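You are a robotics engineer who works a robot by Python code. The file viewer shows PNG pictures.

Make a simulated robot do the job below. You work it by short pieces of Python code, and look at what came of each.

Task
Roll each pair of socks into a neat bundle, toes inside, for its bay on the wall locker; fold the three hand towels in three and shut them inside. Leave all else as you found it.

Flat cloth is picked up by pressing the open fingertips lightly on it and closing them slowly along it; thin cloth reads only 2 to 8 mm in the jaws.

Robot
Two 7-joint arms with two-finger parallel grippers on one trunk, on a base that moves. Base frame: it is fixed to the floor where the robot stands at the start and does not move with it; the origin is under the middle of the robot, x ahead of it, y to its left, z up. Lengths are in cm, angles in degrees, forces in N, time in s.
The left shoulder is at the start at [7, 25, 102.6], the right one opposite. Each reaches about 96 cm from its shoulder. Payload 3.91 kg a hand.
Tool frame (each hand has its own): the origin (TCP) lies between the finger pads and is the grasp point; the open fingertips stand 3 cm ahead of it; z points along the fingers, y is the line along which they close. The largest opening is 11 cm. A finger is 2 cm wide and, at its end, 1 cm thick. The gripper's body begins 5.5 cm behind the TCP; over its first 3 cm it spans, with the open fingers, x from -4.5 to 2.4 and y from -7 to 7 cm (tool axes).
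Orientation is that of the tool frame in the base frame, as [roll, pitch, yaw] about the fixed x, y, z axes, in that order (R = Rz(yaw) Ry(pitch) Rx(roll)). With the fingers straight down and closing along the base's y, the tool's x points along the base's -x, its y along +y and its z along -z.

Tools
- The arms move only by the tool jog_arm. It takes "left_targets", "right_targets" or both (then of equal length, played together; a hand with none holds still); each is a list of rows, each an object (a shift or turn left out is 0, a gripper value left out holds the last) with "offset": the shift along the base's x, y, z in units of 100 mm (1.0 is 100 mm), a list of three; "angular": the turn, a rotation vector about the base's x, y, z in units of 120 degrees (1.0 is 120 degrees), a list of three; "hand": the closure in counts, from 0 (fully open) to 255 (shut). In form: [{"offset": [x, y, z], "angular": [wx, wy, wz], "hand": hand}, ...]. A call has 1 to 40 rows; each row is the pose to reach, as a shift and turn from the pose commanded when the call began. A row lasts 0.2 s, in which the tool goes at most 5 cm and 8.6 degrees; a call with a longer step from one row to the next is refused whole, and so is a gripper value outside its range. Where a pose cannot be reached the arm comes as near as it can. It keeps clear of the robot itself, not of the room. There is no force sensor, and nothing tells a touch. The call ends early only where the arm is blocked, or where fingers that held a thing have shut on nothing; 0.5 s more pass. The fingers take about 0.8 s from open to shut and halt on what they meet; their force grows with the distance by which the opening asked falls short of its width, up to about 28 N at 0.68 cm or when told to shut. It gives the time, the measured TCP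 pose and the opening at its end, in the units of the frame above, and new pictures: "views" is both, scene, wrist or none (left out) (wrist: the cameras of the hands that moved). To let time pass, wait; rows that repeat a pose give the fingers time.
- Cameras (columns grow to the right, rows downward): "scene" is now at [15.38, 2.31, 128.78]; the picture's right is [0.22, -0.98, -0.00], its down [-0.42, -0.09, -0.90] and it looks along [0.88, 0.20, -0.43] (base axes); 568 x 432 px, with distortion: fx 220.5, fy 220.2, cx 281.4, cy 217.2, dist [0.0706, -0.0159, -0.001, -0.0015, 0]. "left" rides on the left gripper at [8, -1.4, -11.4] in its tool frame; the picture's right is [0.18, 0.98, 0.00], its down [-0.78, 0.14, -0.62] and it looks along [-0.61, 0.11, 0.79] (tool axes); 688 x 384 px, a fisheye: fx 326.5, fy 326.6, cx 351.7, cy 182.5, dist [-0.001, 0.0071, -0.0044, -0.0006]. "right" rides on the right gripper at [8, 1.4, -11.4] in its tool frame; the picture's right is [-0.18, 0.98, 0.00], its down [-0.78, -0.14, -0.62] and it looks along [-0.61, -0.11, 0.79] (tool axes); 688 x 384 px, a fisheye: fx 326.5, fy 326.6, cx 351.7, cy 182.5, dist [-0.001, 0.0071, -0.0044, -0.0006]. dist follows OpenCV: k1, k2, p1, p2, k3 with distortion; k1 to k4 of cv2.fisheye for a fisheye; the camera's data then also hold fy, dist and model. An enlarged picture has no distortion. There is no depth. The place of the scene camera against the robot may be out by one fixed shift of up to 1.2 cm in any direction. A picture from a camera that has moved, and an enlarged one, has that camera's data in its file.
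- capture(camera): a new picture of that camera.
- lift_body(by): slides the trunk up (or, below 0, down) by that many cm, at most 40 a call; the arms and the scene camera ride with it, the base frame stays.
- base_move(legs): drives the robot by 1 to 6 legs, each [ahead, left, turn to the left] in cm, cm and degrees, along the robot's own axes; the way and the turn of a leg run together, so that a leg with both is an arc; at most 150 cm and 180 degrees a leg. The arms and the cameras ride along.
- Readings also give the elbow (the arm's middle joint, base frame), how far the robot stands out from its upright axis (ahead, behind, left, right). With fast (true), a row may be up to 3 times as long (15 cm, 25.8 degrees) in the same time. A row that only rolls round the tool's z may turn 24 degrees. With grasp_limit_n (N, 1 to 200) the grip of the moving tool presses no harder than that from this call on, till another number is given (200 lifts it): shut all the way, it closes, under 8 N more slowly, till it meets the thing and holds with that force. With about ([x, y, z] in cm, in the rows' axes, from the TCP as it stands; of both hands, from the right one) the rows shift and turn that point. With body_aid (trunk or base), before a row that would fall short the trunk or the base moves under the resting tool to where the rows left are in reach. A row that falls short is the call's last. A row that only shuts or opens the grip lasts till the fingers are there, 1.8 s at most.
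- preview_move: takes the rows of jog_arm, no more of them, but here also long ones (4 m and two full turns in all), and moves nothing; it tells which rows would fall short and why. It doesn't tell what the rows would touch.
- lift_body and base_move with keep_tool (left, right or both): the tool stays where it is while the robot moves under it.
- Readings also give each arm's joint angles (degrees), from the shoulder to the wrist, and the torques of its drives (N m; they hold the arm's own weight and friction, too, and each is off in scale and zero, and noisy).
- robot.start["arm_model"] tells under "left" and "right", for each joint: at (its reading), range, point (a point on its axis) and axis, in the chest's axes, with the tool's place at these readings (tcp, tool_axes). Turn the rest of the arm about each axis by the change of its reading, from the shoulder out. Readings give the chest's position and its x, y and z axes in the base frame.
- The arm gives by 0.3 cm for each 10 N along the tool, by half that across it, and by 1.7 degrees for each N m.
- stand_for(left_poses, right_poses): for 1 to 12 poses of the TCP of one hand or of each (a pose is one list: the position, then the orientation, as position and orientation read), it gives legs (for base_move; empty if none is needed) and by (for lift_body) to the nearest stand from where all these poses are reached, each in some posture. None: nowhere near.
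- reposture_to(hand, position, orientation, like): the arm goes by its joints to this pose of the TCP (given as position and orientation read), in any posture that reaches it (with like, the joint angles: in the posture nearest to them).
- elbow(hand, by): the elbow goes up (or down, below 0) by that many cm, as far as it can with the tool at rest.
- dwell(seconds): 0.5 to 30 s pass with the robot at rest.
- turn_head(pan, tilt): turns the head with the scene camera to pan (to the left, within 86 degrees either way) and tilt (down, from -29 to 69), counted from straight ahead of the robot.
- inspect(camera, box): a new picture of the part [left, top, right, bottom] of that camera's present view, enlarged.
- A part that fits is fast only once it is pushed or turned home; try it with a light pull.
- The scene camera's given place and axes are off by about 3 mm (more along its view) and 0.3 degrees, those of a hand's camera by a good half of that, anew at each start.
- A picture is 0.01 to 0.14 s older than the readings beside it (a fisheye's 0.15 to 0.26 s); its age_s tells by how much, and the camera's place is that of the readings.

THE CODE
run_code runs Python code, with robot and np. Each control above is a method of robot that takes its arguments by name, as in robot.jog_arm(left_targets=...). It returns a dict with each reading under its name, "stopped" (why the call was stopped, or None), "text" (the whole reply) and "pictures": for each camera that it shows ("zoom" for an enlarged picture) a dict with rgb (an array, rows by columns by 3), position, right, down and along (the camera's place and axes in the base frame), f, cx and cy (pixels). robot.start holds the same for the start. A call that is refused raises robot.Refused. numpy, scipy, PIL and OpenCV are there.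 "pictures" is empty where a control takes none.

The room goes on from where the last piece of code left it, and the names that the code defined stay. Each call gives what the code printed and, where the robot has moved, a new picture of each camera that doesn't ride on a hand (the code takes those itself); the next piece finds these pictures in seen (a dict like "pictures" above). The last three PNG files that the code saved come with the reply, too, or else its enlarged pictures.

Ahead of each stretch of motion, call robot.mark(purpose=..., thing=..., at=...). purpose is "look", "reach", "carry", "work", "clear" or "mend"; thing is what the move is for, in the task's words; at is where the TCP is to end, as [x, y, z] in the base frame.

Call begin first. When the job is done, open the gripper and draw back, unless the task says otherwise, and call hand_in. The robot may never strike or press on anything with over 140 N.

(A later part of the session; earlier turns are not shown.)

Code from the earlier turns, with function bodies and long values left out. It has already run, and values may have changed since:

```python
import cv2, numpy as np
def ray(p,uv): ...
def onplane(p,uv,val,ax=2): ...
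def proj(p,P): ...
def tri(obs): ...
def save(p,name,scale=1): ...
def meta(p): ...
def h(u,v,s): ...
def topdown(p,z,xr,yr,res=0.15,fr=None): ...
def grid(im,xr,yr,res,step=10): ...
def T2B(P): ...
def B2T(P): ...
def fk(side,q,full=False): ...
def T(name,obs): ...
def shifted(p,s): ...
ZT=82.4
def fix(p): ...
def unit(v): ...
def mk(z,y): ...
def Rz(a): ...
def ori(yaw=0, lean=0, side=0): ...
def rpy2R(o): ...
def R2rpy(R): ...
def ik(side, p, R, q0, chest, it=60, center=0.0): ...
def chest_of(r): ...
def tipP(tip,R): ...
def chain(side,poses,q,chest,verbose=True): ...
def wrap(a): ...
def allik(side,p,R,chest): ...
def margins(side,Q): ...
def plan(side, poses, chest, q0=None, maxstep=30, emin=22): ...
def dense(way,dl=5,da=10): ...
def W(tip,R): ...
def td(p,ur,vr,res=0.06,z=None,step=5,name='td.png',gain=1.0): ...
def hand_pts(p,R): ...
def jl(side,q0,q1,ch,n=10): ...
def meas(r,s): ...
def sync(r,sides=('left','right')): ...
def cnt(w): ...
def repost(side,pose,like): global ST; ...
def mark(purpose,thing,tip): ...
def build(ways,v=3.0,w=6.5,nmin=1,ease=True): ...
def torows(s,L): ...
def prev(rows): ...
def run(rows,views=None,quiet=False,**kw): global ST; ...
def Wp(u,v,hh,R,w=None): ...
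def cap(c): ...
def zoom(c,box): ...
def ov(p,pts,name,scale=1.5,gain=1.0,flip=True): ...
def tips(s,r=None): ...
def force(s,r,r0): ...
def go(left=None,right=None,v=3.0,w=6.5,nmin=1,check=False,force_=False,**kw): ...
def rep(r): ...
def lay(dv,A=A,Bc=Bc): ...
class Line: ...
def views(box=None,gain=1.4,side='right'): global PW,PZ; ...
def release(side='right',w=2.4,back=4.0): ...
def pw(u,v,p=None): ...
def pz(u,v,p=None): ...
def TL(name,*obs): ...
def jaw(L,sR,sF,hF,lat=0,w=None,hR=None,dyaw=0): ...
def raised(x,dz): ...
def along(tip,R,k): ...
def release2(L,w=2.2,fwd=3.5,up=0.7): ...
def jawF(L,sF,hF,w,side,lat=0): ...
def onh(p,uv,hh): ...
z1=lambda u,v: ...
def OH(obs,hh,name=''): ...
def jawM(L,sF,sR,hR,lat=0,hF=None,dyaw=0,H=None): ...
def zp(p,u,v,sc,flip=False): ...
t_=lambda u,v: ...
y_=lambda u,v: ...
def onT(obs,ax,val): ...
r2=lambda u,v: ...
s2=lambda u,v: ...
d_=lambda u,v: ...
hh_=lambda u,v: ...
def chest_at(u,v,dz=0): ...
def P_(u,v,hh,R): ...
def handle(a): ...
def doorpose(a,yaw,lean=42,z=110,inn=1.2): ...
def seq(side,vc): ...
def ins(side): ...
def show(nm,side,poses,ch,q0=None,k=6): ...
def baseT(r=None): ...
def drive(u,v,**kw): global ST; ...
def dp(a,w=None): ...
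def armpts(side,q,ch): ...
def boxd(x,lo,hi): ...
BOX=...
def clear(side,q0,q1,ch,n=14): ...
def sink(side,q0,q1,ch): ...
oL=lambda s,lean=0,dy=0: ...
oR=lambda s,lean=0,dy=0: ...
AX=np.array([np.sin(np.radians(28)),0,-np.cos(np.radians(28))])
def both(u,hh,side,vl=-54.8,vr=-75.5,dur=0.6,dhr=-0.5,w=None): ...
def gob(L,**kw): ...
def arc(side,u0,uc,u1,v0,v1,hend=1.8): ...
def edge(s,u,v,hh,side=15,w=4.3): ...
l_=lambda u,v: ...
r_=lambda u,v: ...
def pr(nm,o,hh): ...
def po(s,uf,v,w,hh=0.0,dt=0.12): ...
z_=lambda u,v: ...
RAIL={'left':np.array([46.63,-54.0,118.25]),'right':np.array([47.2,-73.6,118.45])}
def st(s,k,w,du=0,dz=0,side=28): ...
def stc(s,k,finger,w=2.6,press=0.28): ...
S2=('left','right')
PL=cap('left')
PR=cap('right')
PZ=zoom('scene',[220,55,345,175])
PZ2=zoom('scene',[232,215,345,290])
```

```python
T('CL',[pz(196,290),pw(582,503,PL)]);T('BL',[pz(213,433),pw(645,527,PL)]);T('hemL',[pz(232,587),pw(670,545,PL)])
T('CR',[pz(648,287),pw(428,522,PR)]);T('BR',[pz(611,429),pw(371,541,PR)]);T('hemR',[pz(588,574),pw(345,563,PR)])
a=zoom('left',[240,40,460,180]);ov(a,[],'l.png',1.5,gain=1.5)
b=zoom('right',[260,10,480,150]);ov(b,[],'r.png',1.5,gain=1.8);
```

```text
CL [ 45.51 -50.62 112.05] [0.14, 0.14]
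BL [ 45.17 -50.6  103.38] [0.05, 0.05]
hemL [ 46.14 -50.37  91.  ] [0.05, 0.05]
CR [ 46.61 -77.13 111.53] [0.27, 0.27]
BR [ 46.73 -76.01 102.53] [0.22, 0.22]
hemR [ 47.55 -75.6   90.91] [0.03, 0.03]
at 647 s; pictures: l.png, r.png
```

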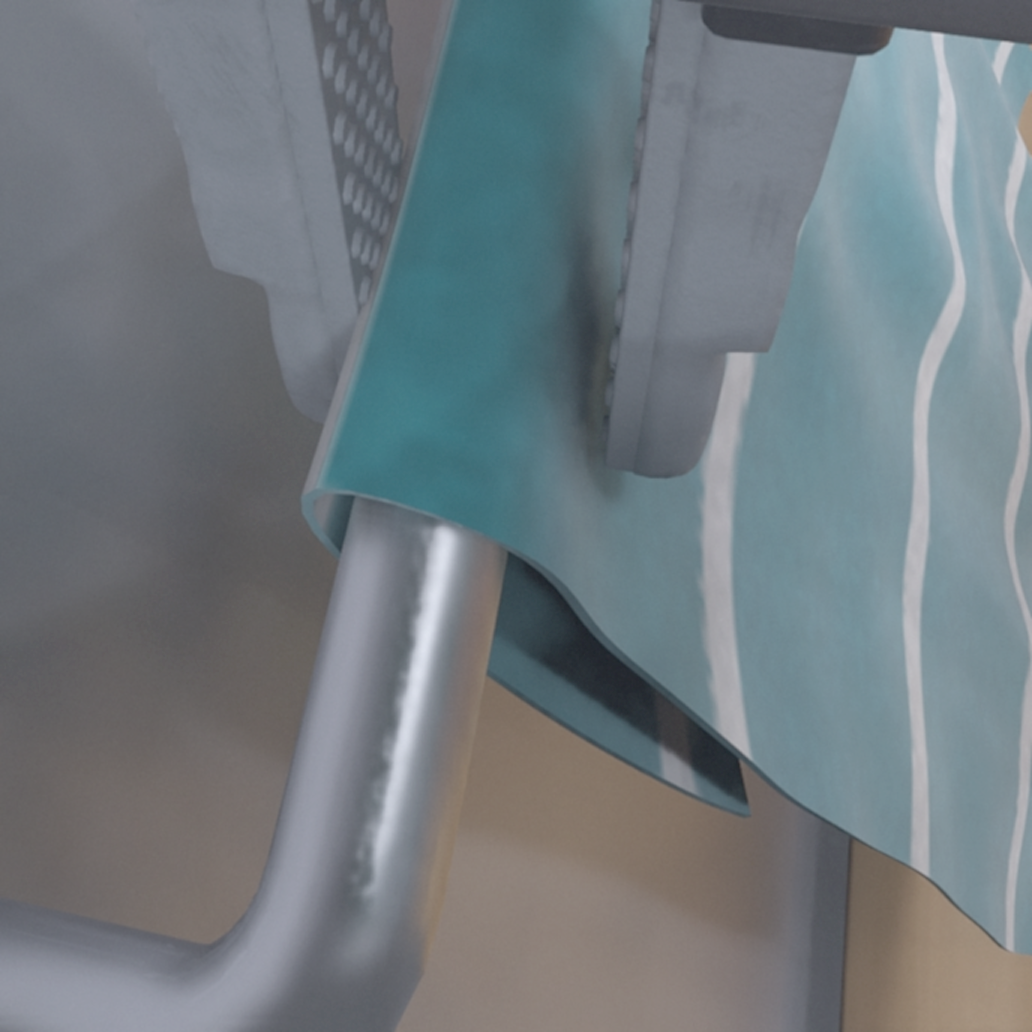

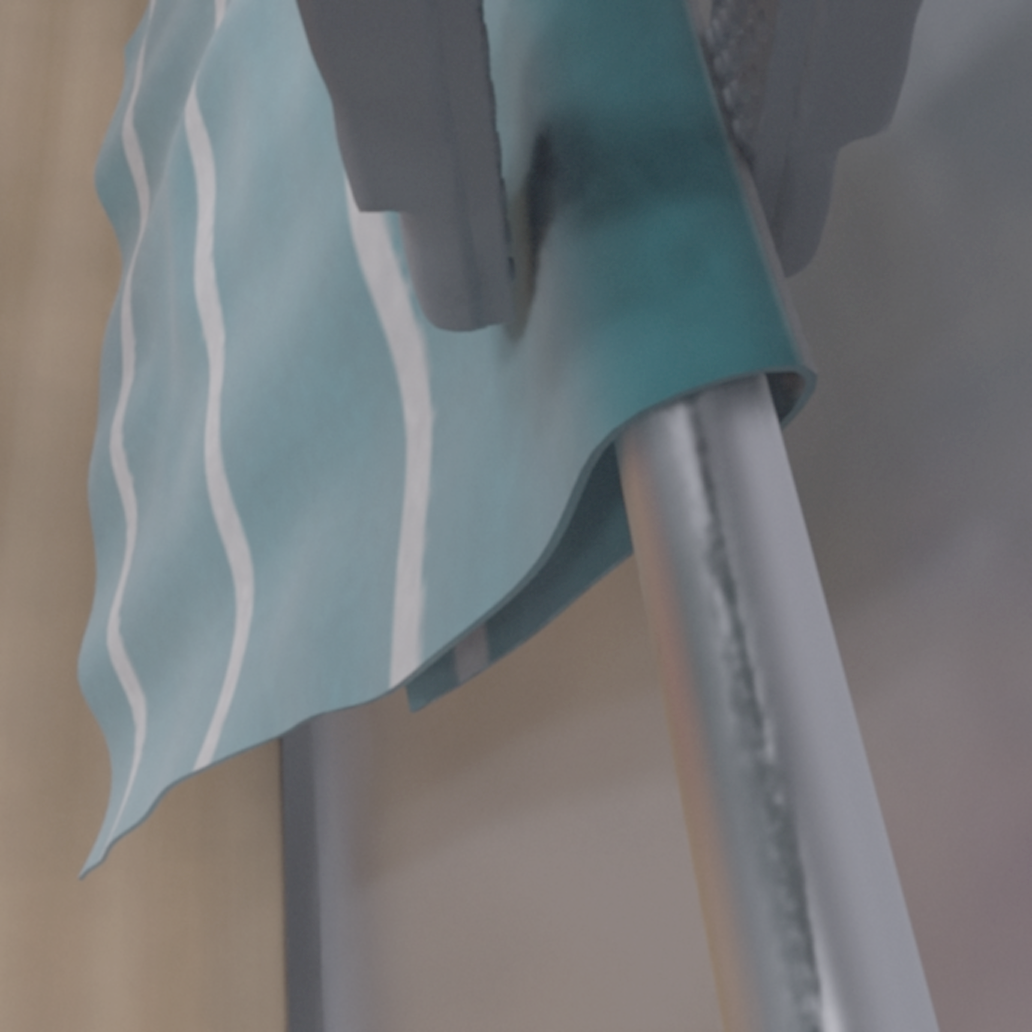

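```python
mark('carry','teal hand towel',RAIL['left']-3*AX)
r=go(**{s:[stc(s,1.9,'far',w=2.4),st(s,1.9,1.3)] for s in S2},v=0.6,nmin=[1,3],quiet=True)
r=go(**{s:[st(s,1.9,0),st(s,1.8,0),st(s,-3.0,0)] for s in S2},v=0.5,nmin=[1,3,1],grasp_limit_n=9.5)
PL=cap('left');ov(PL,[],'l.png',gain=1.4)
PR=cap('right');ov(PR,[],'r.png',gain=1.4)
PZ=zoom('scene',[220,45,345,175]);ov(PZ,[],'z.png',1.5,gain=1.2,flip=False)
```

```text
L tip [ 45.27 -54.02  38.46] err [ 0.06 -0.03 -0.03] 0.2 w 1.22 q [104, 8, -90, 46, 75, -84, -50]
R tip [ 45.83 -73.62  38.64] err [ 0.05 -0.01 -0.06] 0.2 w 1.26 q [102, 9, -84, 45, 76, -81, -54]
t 652.3 stopped None
at 653 s; pictures: scene, l.png, r.png, z.png
```

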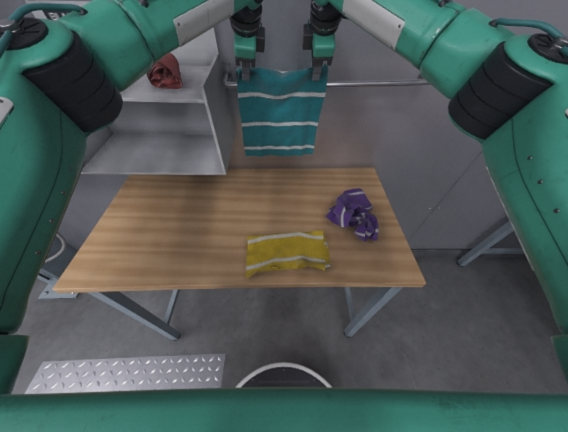

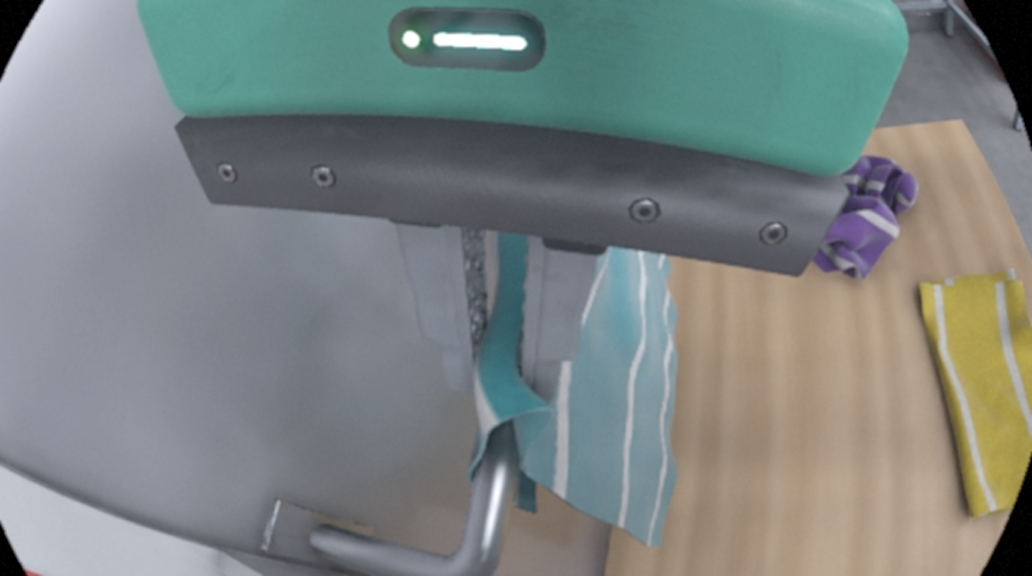

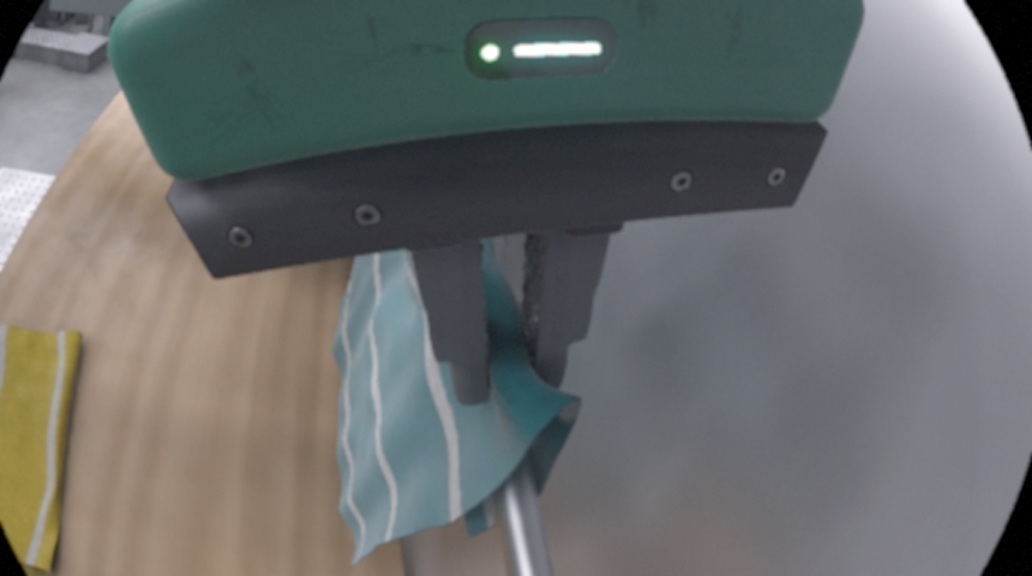

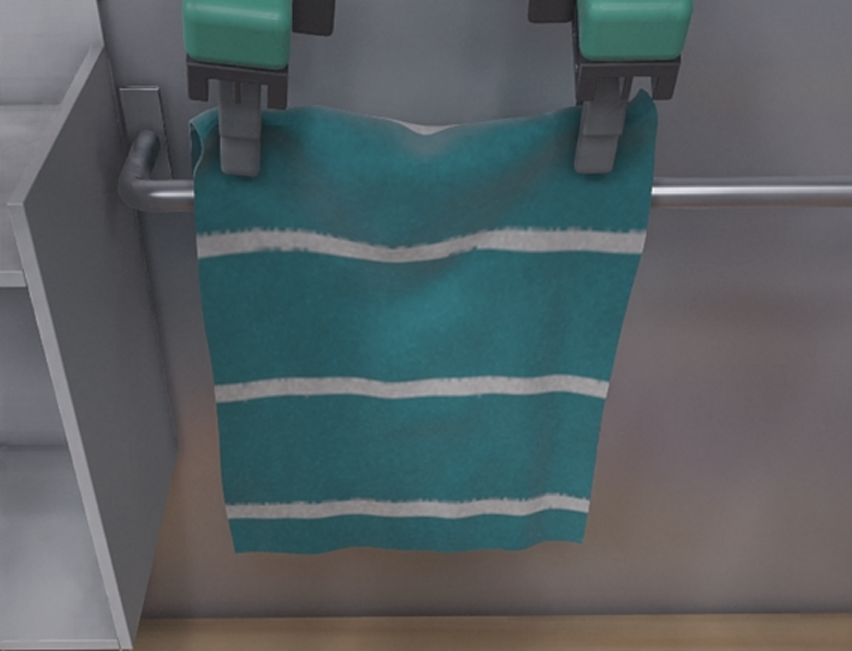

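```python
r=go(**{s:[st(s,-3.1,0)] for s in S2},nmin=4,grasp_limit_n=22)
if max(r['left_width'],r['right_width'])<0.7:
    mark('carry','teal hand towel',(33,-54,ZT+42))
    def bl(u,hh,side,vl=-54.0,vr=-74.4,lean=0,dur=0.6,dhr=0.0,w=None):
        return Wp(u,vl,hh,oL(side,lean),w),Wp(u+dur,vr,hh+dhr,oR(side),w)
    r=gob([bl(44.5,44,28,lean=-6),bl(41,46.5,28,lean=-4),bl(33,42,28)],v=[1.8,2,2.5])
PL=cap('left');ov(PL,[],'l.png',gain=1.4)
PR=cap('right');ov(PR,[],'r.png',gain=1.4)
PZ=zoom('scene',[205,20,365,200]);ov(PZ,[],'z.png',1.5,gain=1.2,flip=False)
```

```text
L tip [ 45.2  -53.95  38.51] err [ 0.03  0.05 -0.07] 0.2 w 0.85 q [104, 8, -90, 46, 75, -84, -50]
R tip [ 45.72 -73.55  38.73] err [-0.03  0.06 -0.07] 0.2 w 1.13 q [102, 9, -84, 46, 76, -81, -54]
t 655.1 stopped None
at 655 s; pictures: scene, l.png, r.png, z.png
```

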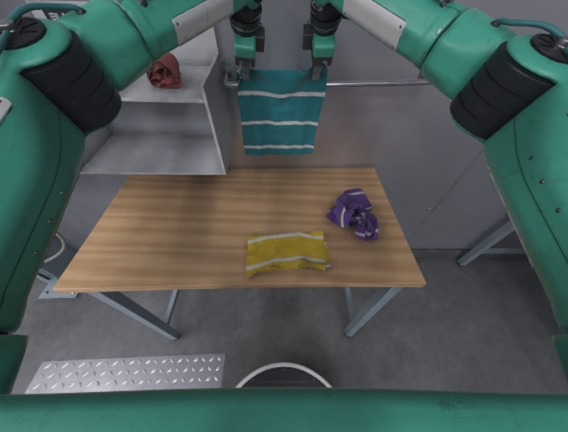

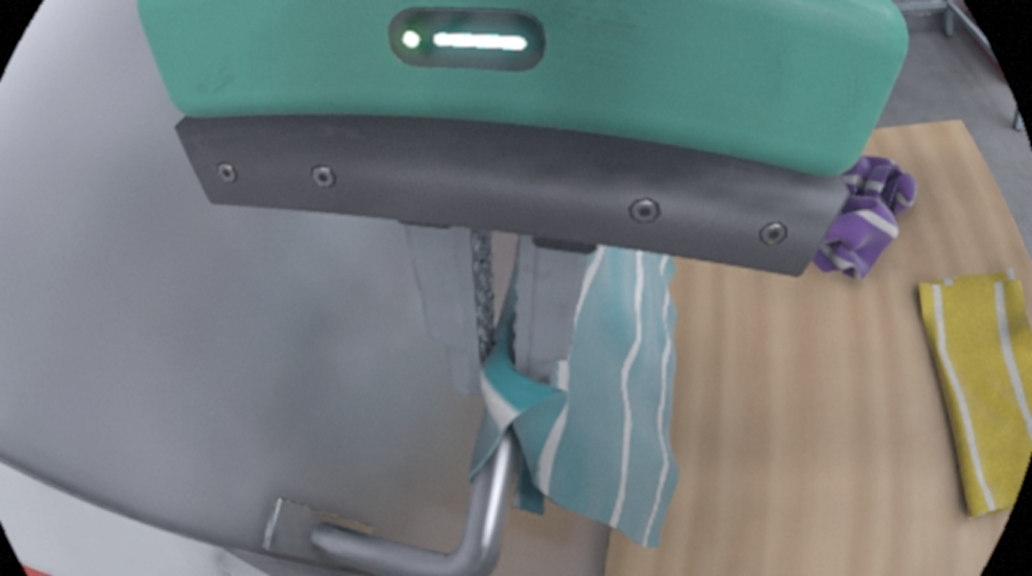

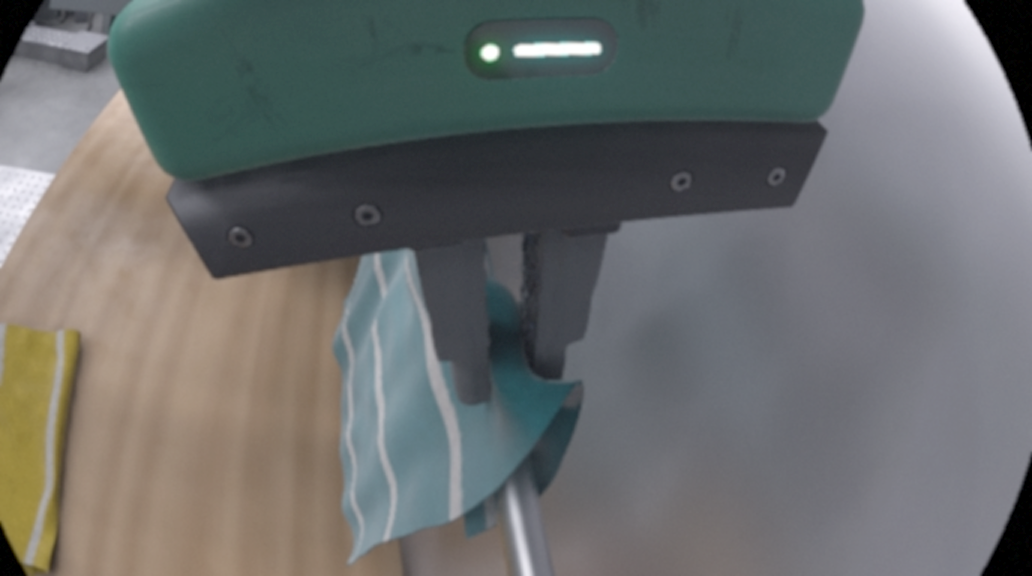

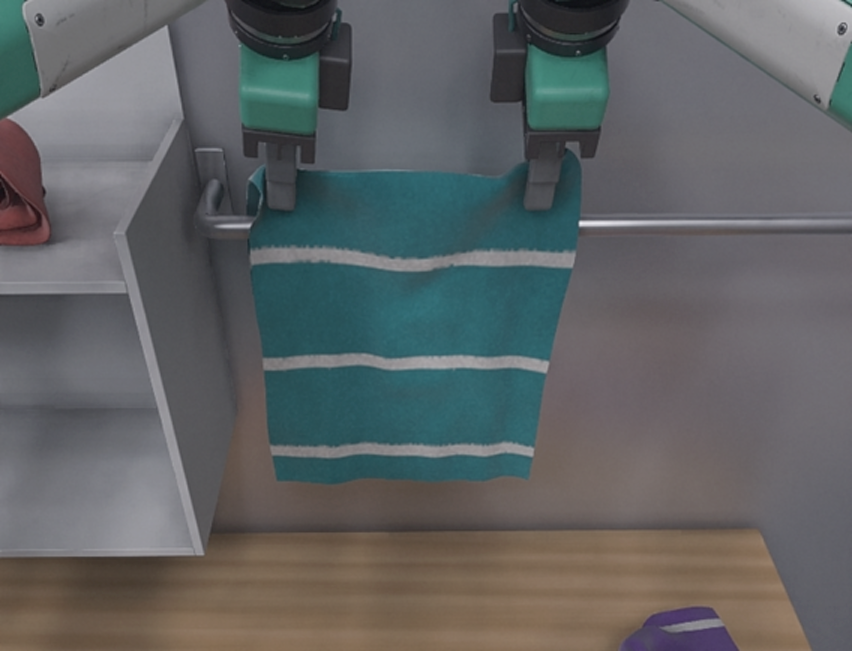

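```python
mark('carry','teal hand towel',(33,-54,ZT+42))
def bl(u,hh,side,vl=-53.8,vr=-74.0,lean=0,dur=0.6,dhr=0.0,w=None):
    return Wp(u,vl,hh,oL(side,lean),w),Wp(u+dur,vr,hh+dhr,oR(side),w)
r=gob([bl(45.1,39.2,28,vl=-54,vr=-73.6,lean=-8,dhr=0.2,w=0),bl(44.5,44,28,lean=-6),bl(41,46.5,28,lean=-4),bl(33,42,28)],v=[0.3,1.6,2,2.5],grasp_limit_n=200)
PL=cap('left');ov(PL,[],'l.png',gain=1.4)
PR=cap('right');ov(PR,[],'r.png',gain=1.4)
PZ=zoom('scene',[205,20,365,200]);ov(PZ,[],'z.png',1.5,gain=1.2,flip=False)
```

```text
L tip [ 33.13 -53.72  41.99] err [ 0.13  0.09 -0.01] 0.2 w 0.85 q [106, 25, -84, 81, 79, -89, -34]
R tip [ 33.67 -73.93  41.97] err [ 0.06  0.08 -0.03] 0.1 w 1.13 q [106, 23, -83, 79, 78, -89, -35]
t 658.6 stopped None
at 659 s; pictures: scene, l.png, r.png, z.png
```

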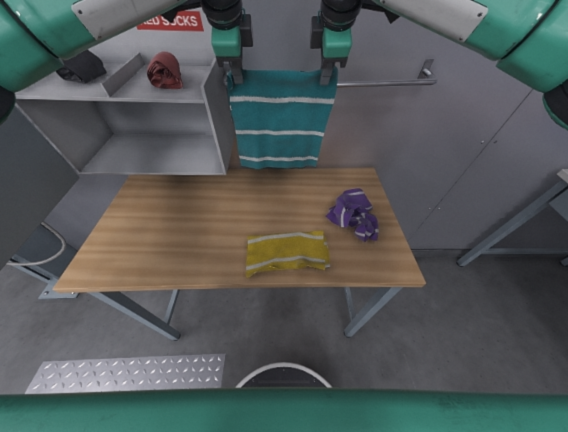

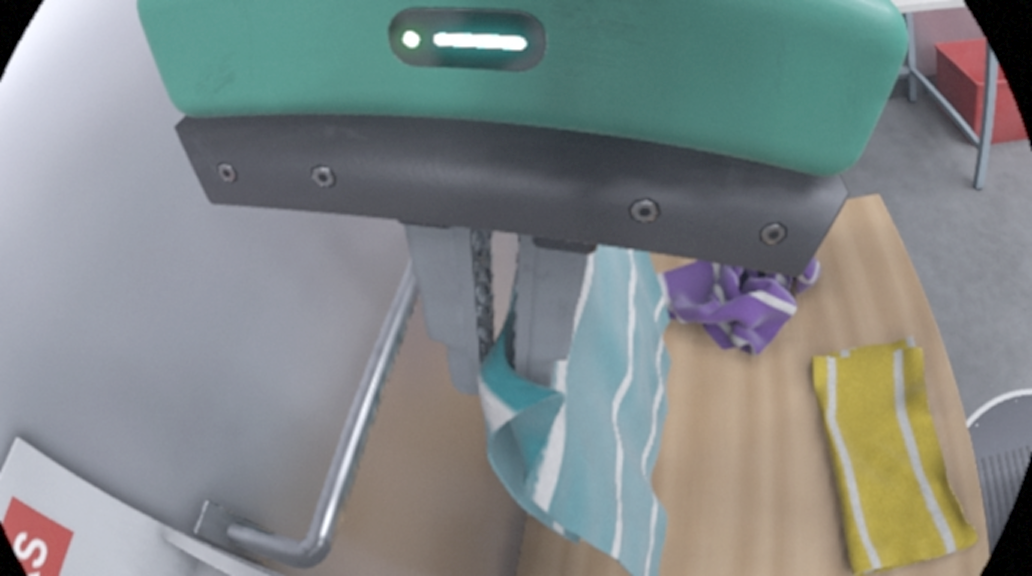

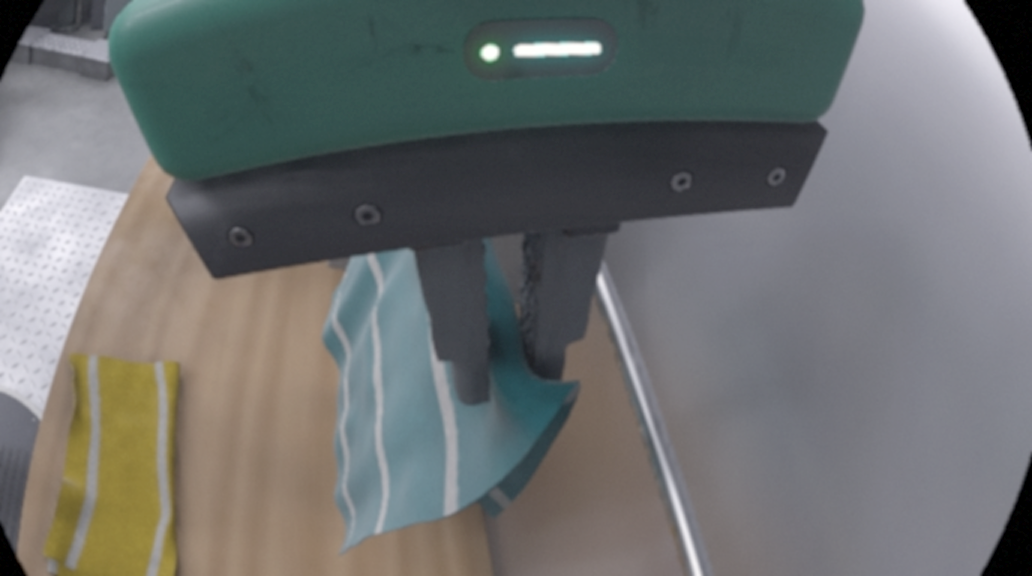

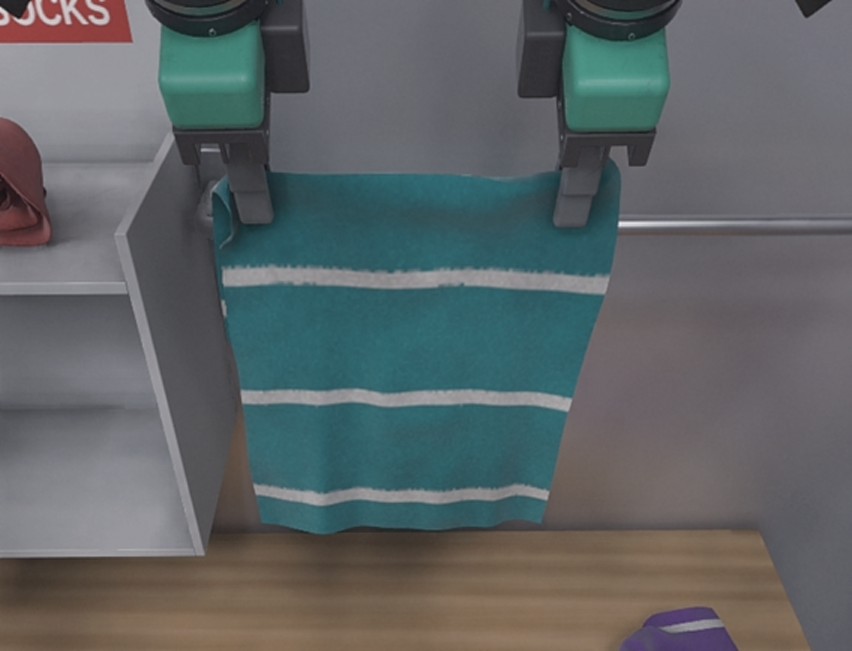

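```python
T('CL',[pz(223,275),pw(541,505,PL)]);T('BL',[pz(242,397),pw(615,557,PL)])
T('CR',[pz(607,285),pw(450,513,PR)]);T('BR',[pz(570,405),pw(378,532,PR)]);T('hemR',[pz(542,522),pw(340,552,PR)])
for nm,(x,y) in dict(hemL=(261,521),hemL2=(320,534),hemM=(400,527),hemR=(542,522),apexM=(400,175)).items(): print(nm,np.round(onT(pz(x,y),0,33),1))
print('flapR',onT(pw(497,517,PR),1,-76.5),onT(pw(497,517,PR),0,35),'flapL',onT(pw(578,541,PL),1,-51.5),onT(pw(578,541,PL),0,34))
print('edge',onT(pz(5,566,PZ2),2,ZT),onT(pz(848,555,PZ2),2,ZT))
print(BOX)
```

```text
CL [ 32.94 -50.43 120.49] [0.1, 0.1]
BL [ 32.67 -50.26 111.68] [0.22, 0.22]
CR [ 33.58 -77.23 119.39] [0.25, 0.25]
BR [ 33.16 -75.92 110.57] [0.29, 0.29]
hemR [ 33.18 -75.05  99.47] [0.26, 0.26]
hemL [ 33.  -50.2 100. ]
hemL2 [ 33.  -55.3  98.6]
hemM [ 33.  -62.3  99.3]
hemR [ 33.  -74.8  99.7]
apexM [ 33.  -62.6 126.5]
flapR [ 38.15 -76.5  114.68] [ 35.   -77.91 120.19] flapL [ 35.85 -51.5  108.73] [ 34.  -50.5 113.5]
edge [ -0.02 -48.8   82.4 ] [  0.15 -81.8   82.4 ]
[((-16.5, -2.5, 97), (31, 5, 121)), ((31, -45.3, 97), (55, 1, 124)), ((36, -40, 121), (50, -5, 128)), ((53, -200, 0), (60, 50, 200)), ((44, -110, 97), (48, -45, 120.2)), ((0, -106, 0), (54, 1, 82.4))]
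at 659 s; pictures: none, as the robot has not moved
```

```python
def bt(u,hh,side,lean=0,w=None,vl=-55.9,vr=-76.1,dur=1.1,dhr=0.4,dy=3):
    return Wp(u-dur/2,vl,hh,oL(side,lean,dy),w),Wp(u+dur/2,vr,hh+dhr,oR(side,0,dy),w)
mark('work','teal hand towel',(3.6,-55.9,ZT+12.5))
r=gob([bt(24,34,24),bt(19.3,28.3,20),bt(18,25.8,20),bt(16,23.8,20),bt(11,19.5,18),bt(6,14.7,14),bt(4.2,12.6,8)],v=[2.2,1.5,0.7,0.8,1.2,1.2,0.9])
PL=cap('left');ov(PL,[],'l.png',gain=1.4)
PR=cap('right');ov(PR,[],'r.png',gain=1.4)
PZ=zoom('scene',[215,170,365,300]);ov(PZ,[],'z.png',1.5,gain=1.2,flip=False)
```

```text
L tip [  3.77 -55.84  12.51] err [ 0.12  0.07 -0.09] 0.2 w 0.85 q [85, 33, -96, 126, 73, -86, 8]
R tip [  4.88 -76.04  12.9 ] err [ 0.13  0.05 -0.1 ] 0.3 w 1.13 q [84, 39, -94, 127, 73, -85, -5]
t 666.8 stopped None
at 667 s; pictures: scene, l.png, r.png, z.png
```

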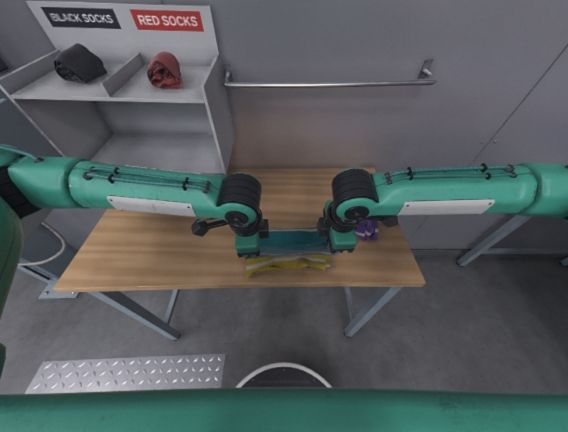

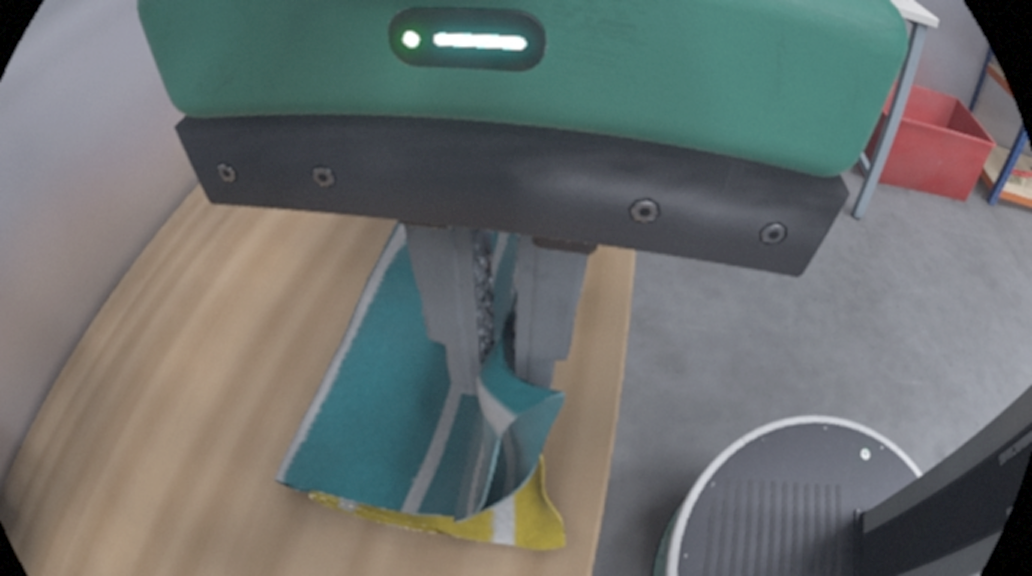

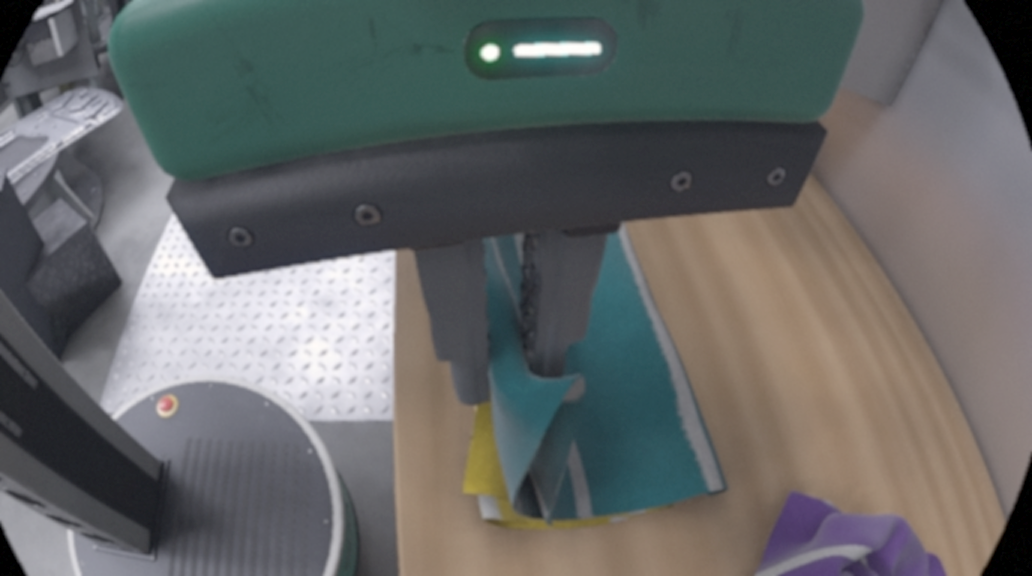

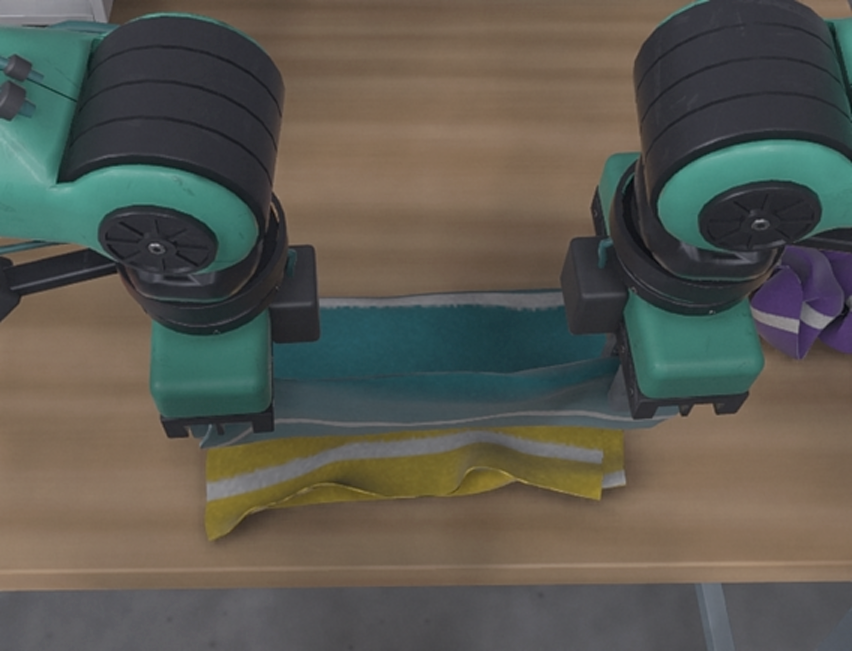

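```python
a=zoom('left',[300,10,520,130]);ov(a,[],'l.png',1.5,gain=1.5)
b=zoom('right',[180,10,400,130]);ov(b,[],'r.png',1.5,gain=1.8);
print(a['rgb'].shape)
for nm,o in dict(Lfar=pw(278,481,PL),LB=pw(410,511,PL),Rfar=pw(724,490,PR),RB=pw(585,516,PR),YL=pw(310,498,PL),YR=pw(680,505,PR),sc1=pz(330,299),sc2=pz(555,290)).items(): pr(nm,o,1.0)
```

```text
(688, 688, 3)
Lfar [ 18.9 -52.1]
LB [  9.9 -52.7]
Rfar [ 20.2 -78.7]
RB [ 10.9 -78.7]
YL [ 16.2 -51.8]
YR [ 16.9 -79.1]
sc1 [ 19.1 -59.6]
sc2 [ 19.7 -75.3]
at 667 s; pictures: l.png, r.png
```

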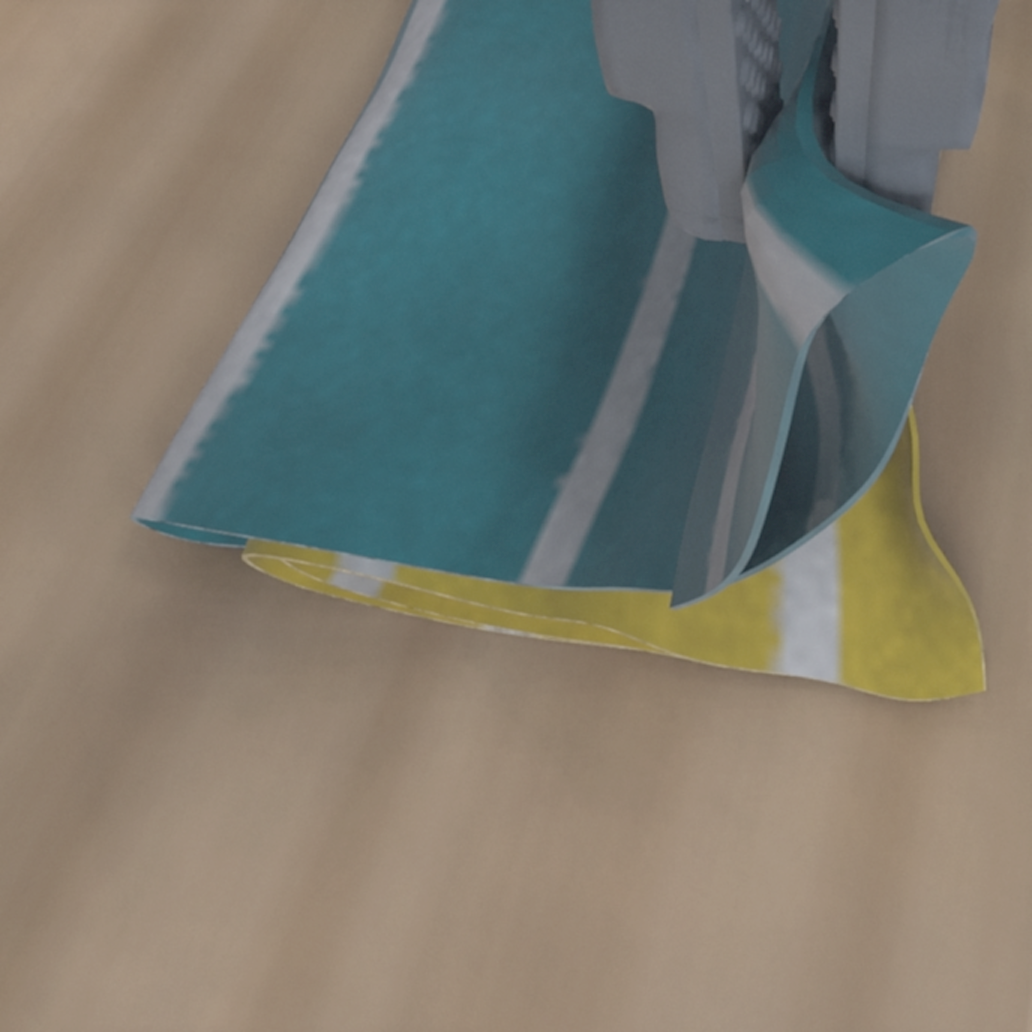

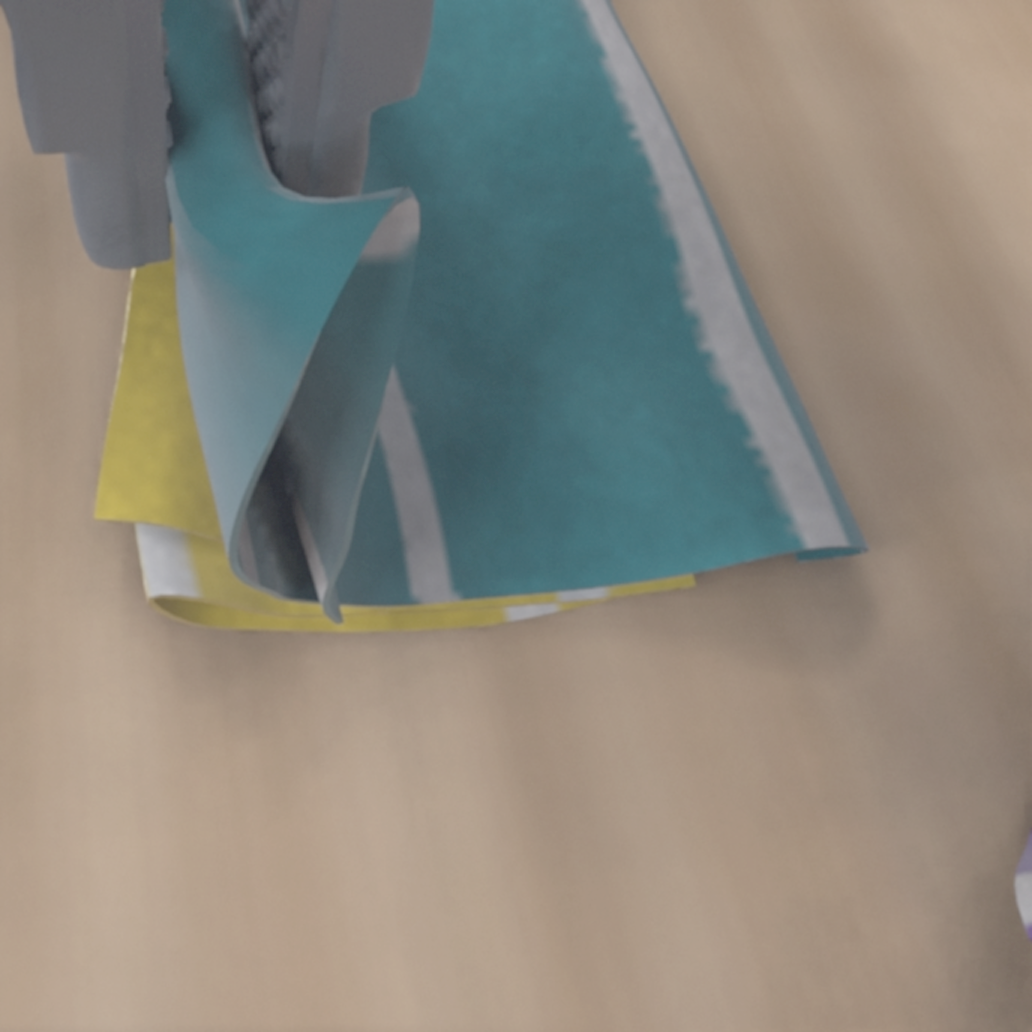

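```python
mark('mend','teal hand towel',(-1,-55.9,ZT+13.2))
r=gob([bt(-0.3,13.2,12)],v=0.6)
a=zoom('left',[300,10,520,130]);ov(a,[],'l.png',1.2,gain=1.5)
b=zoom('right',[180,10,400,130]);ov(b,[],'r.png',1.2,gain=1.8);
PZ=zoom('scene',[215,190,365,310]);ov(PZ,[],'z.png',1.5,gain=1.2,flip=False)
```

```text
L tip [ -0.84 -55.89  13.15] err [ 0.01  0.02 -0.04] 0.2 w 0.85 q [85, 32, -98, 135, 68, -89, 18]
R tip [  0.35 -76.13  13.51] err [ 0.1  -0.03 -0.09] 0.1 w 1.13 q [84, 40, -96, 136, 67, -87, 4]
t 669.0 stopped None
at 669 s; pictures: scene, l.png, r.png, z.png
```

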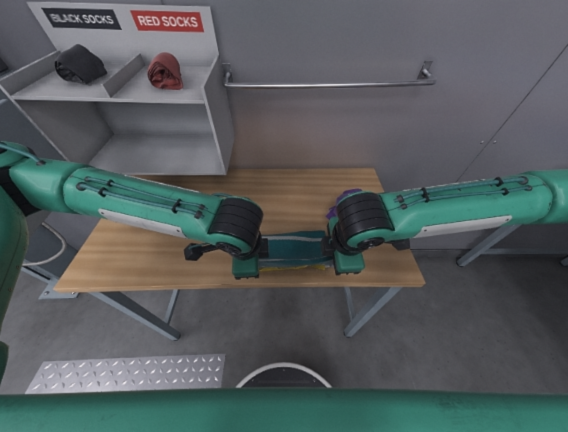

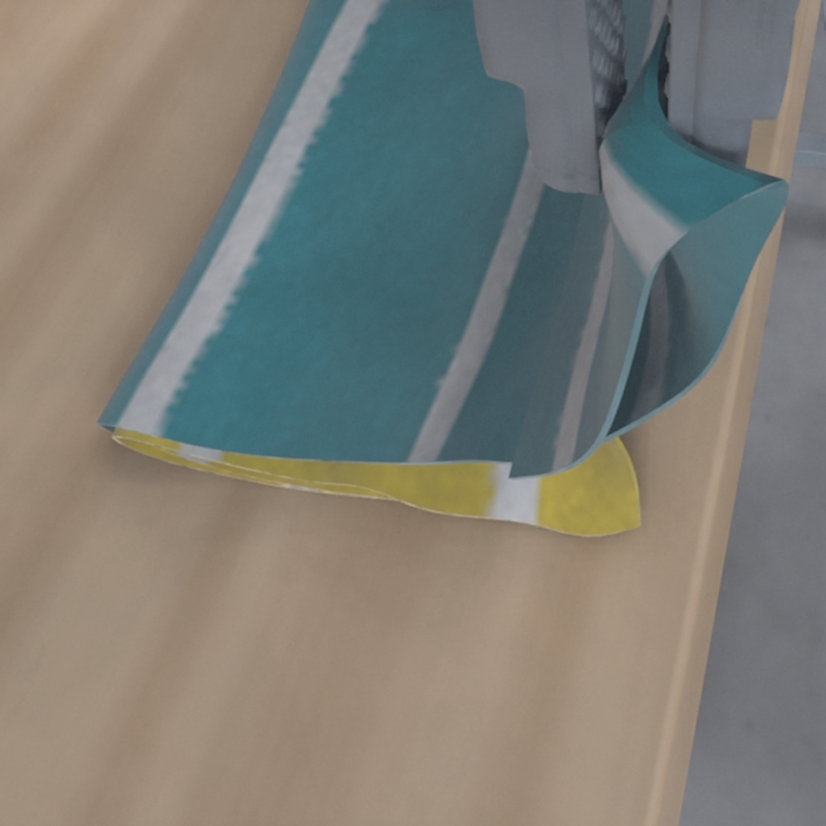

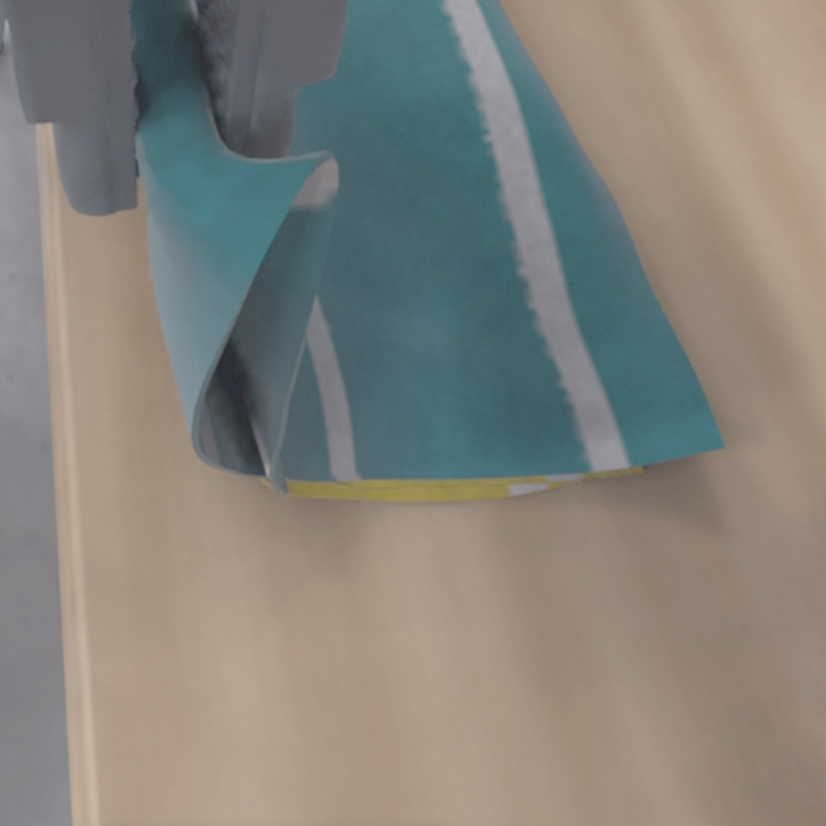

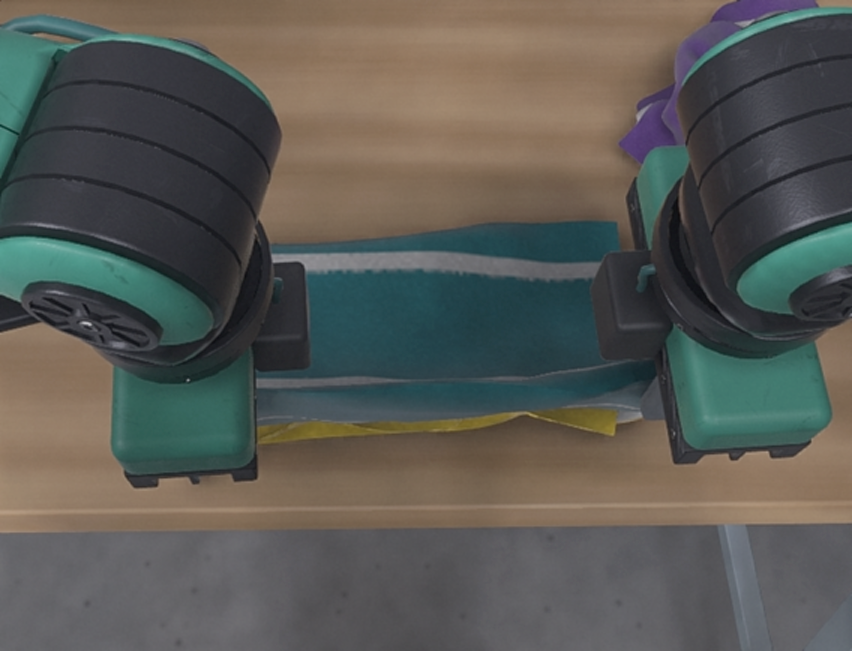

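```python
for nm,o in dict(Lfar=zp(a,98,424,1.2,1),LA=zp(a,140,432,1.2,1),YL=zp(a,113,436,1.2,1),YLc=zp(a,640,526,1.2,1),Rhem=zp(b,723,447,1.2,1),RA=zp(b,607,470,1.2,1),YR=zp(b,643,470,1.2,1),sc1=pz(290,245),sc2=pz(615,222),A1=pz(310,261),A2=pz(590,270)).items(): pr(nm,o,1.2)
print(robot.start['arm_model']['left'].keys() if isinstance(robot.start['arm_model']['left'],dict) else robot.start['arm_model']['left'])
print([j['range'] for j in robot.start['arm_model']['left']['joints']] if 'joints' in robot.start['arm_model']['left'] else '')
```

```text
Lfar [ 16.8 -52.2]
LA [ 15.4 -52.3]
YL [ 16.2 -52. ]
YLc [  1.  -52.6]
Rhem [ 19.  -78.7]
RA [ 15.1 -79. ]
YR [ 16.2 -79. ]
sc1 [ 16.8 -57.7]
sc2 [ 18.4 -78.3]
A1 [ 15.6 -59. ]
A2 [ 14.7 -76.2]
dict_keys(['at', 'range', 'point', 'axis', 'slides', 'tcp', 'tool_axes'])
at 669 s; pictures: none, as the robot has not moved
```

```python
print(robot.start['arm_model']['left']['range'])
mark('mend','teal hand towel',(-2.6,-55.9,ZT+14))
r=gob([bt(-1.4,14.0,12,dur=2.4,dhr=-0.1)],v=0.5)
a=zoom('left',[300,10,520,130]);ov(a,[],'l.png',1.2,gain=1.5)
b=zoom('right',[180,10,400,130]);ov(b,[],'r.png',1.2,gain=1.8);
PZ=zoom('scene',[215,190,365,310]);ov(PZ,[],'z.png',1.5,gain=1.2,flip=False)
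```

```text
[[-66.0, 170.0], [-23.0, 147.0], [-147.0, 147.0], [2.0, 144.0], [-164.0, 164.0], [-115.0, 115.0], [-172.0, 172.0]]
L tip [ -2.53 -55.88  13.93] err [ 0.07  0.04 -0.06] 0.2 w 0.85 q [85, 31, -97, 137, 69, -90, 21]
R tip [ -0.14 -76.08  13.78] err [ 0.06  0.01 -0.12] 0.1 w 1.13 q [84, 40, -96, 137, 68, -88, 5]
t 670.4 stopped None
at 671 s; pictures: scene, l.png, r.png, z.png
```

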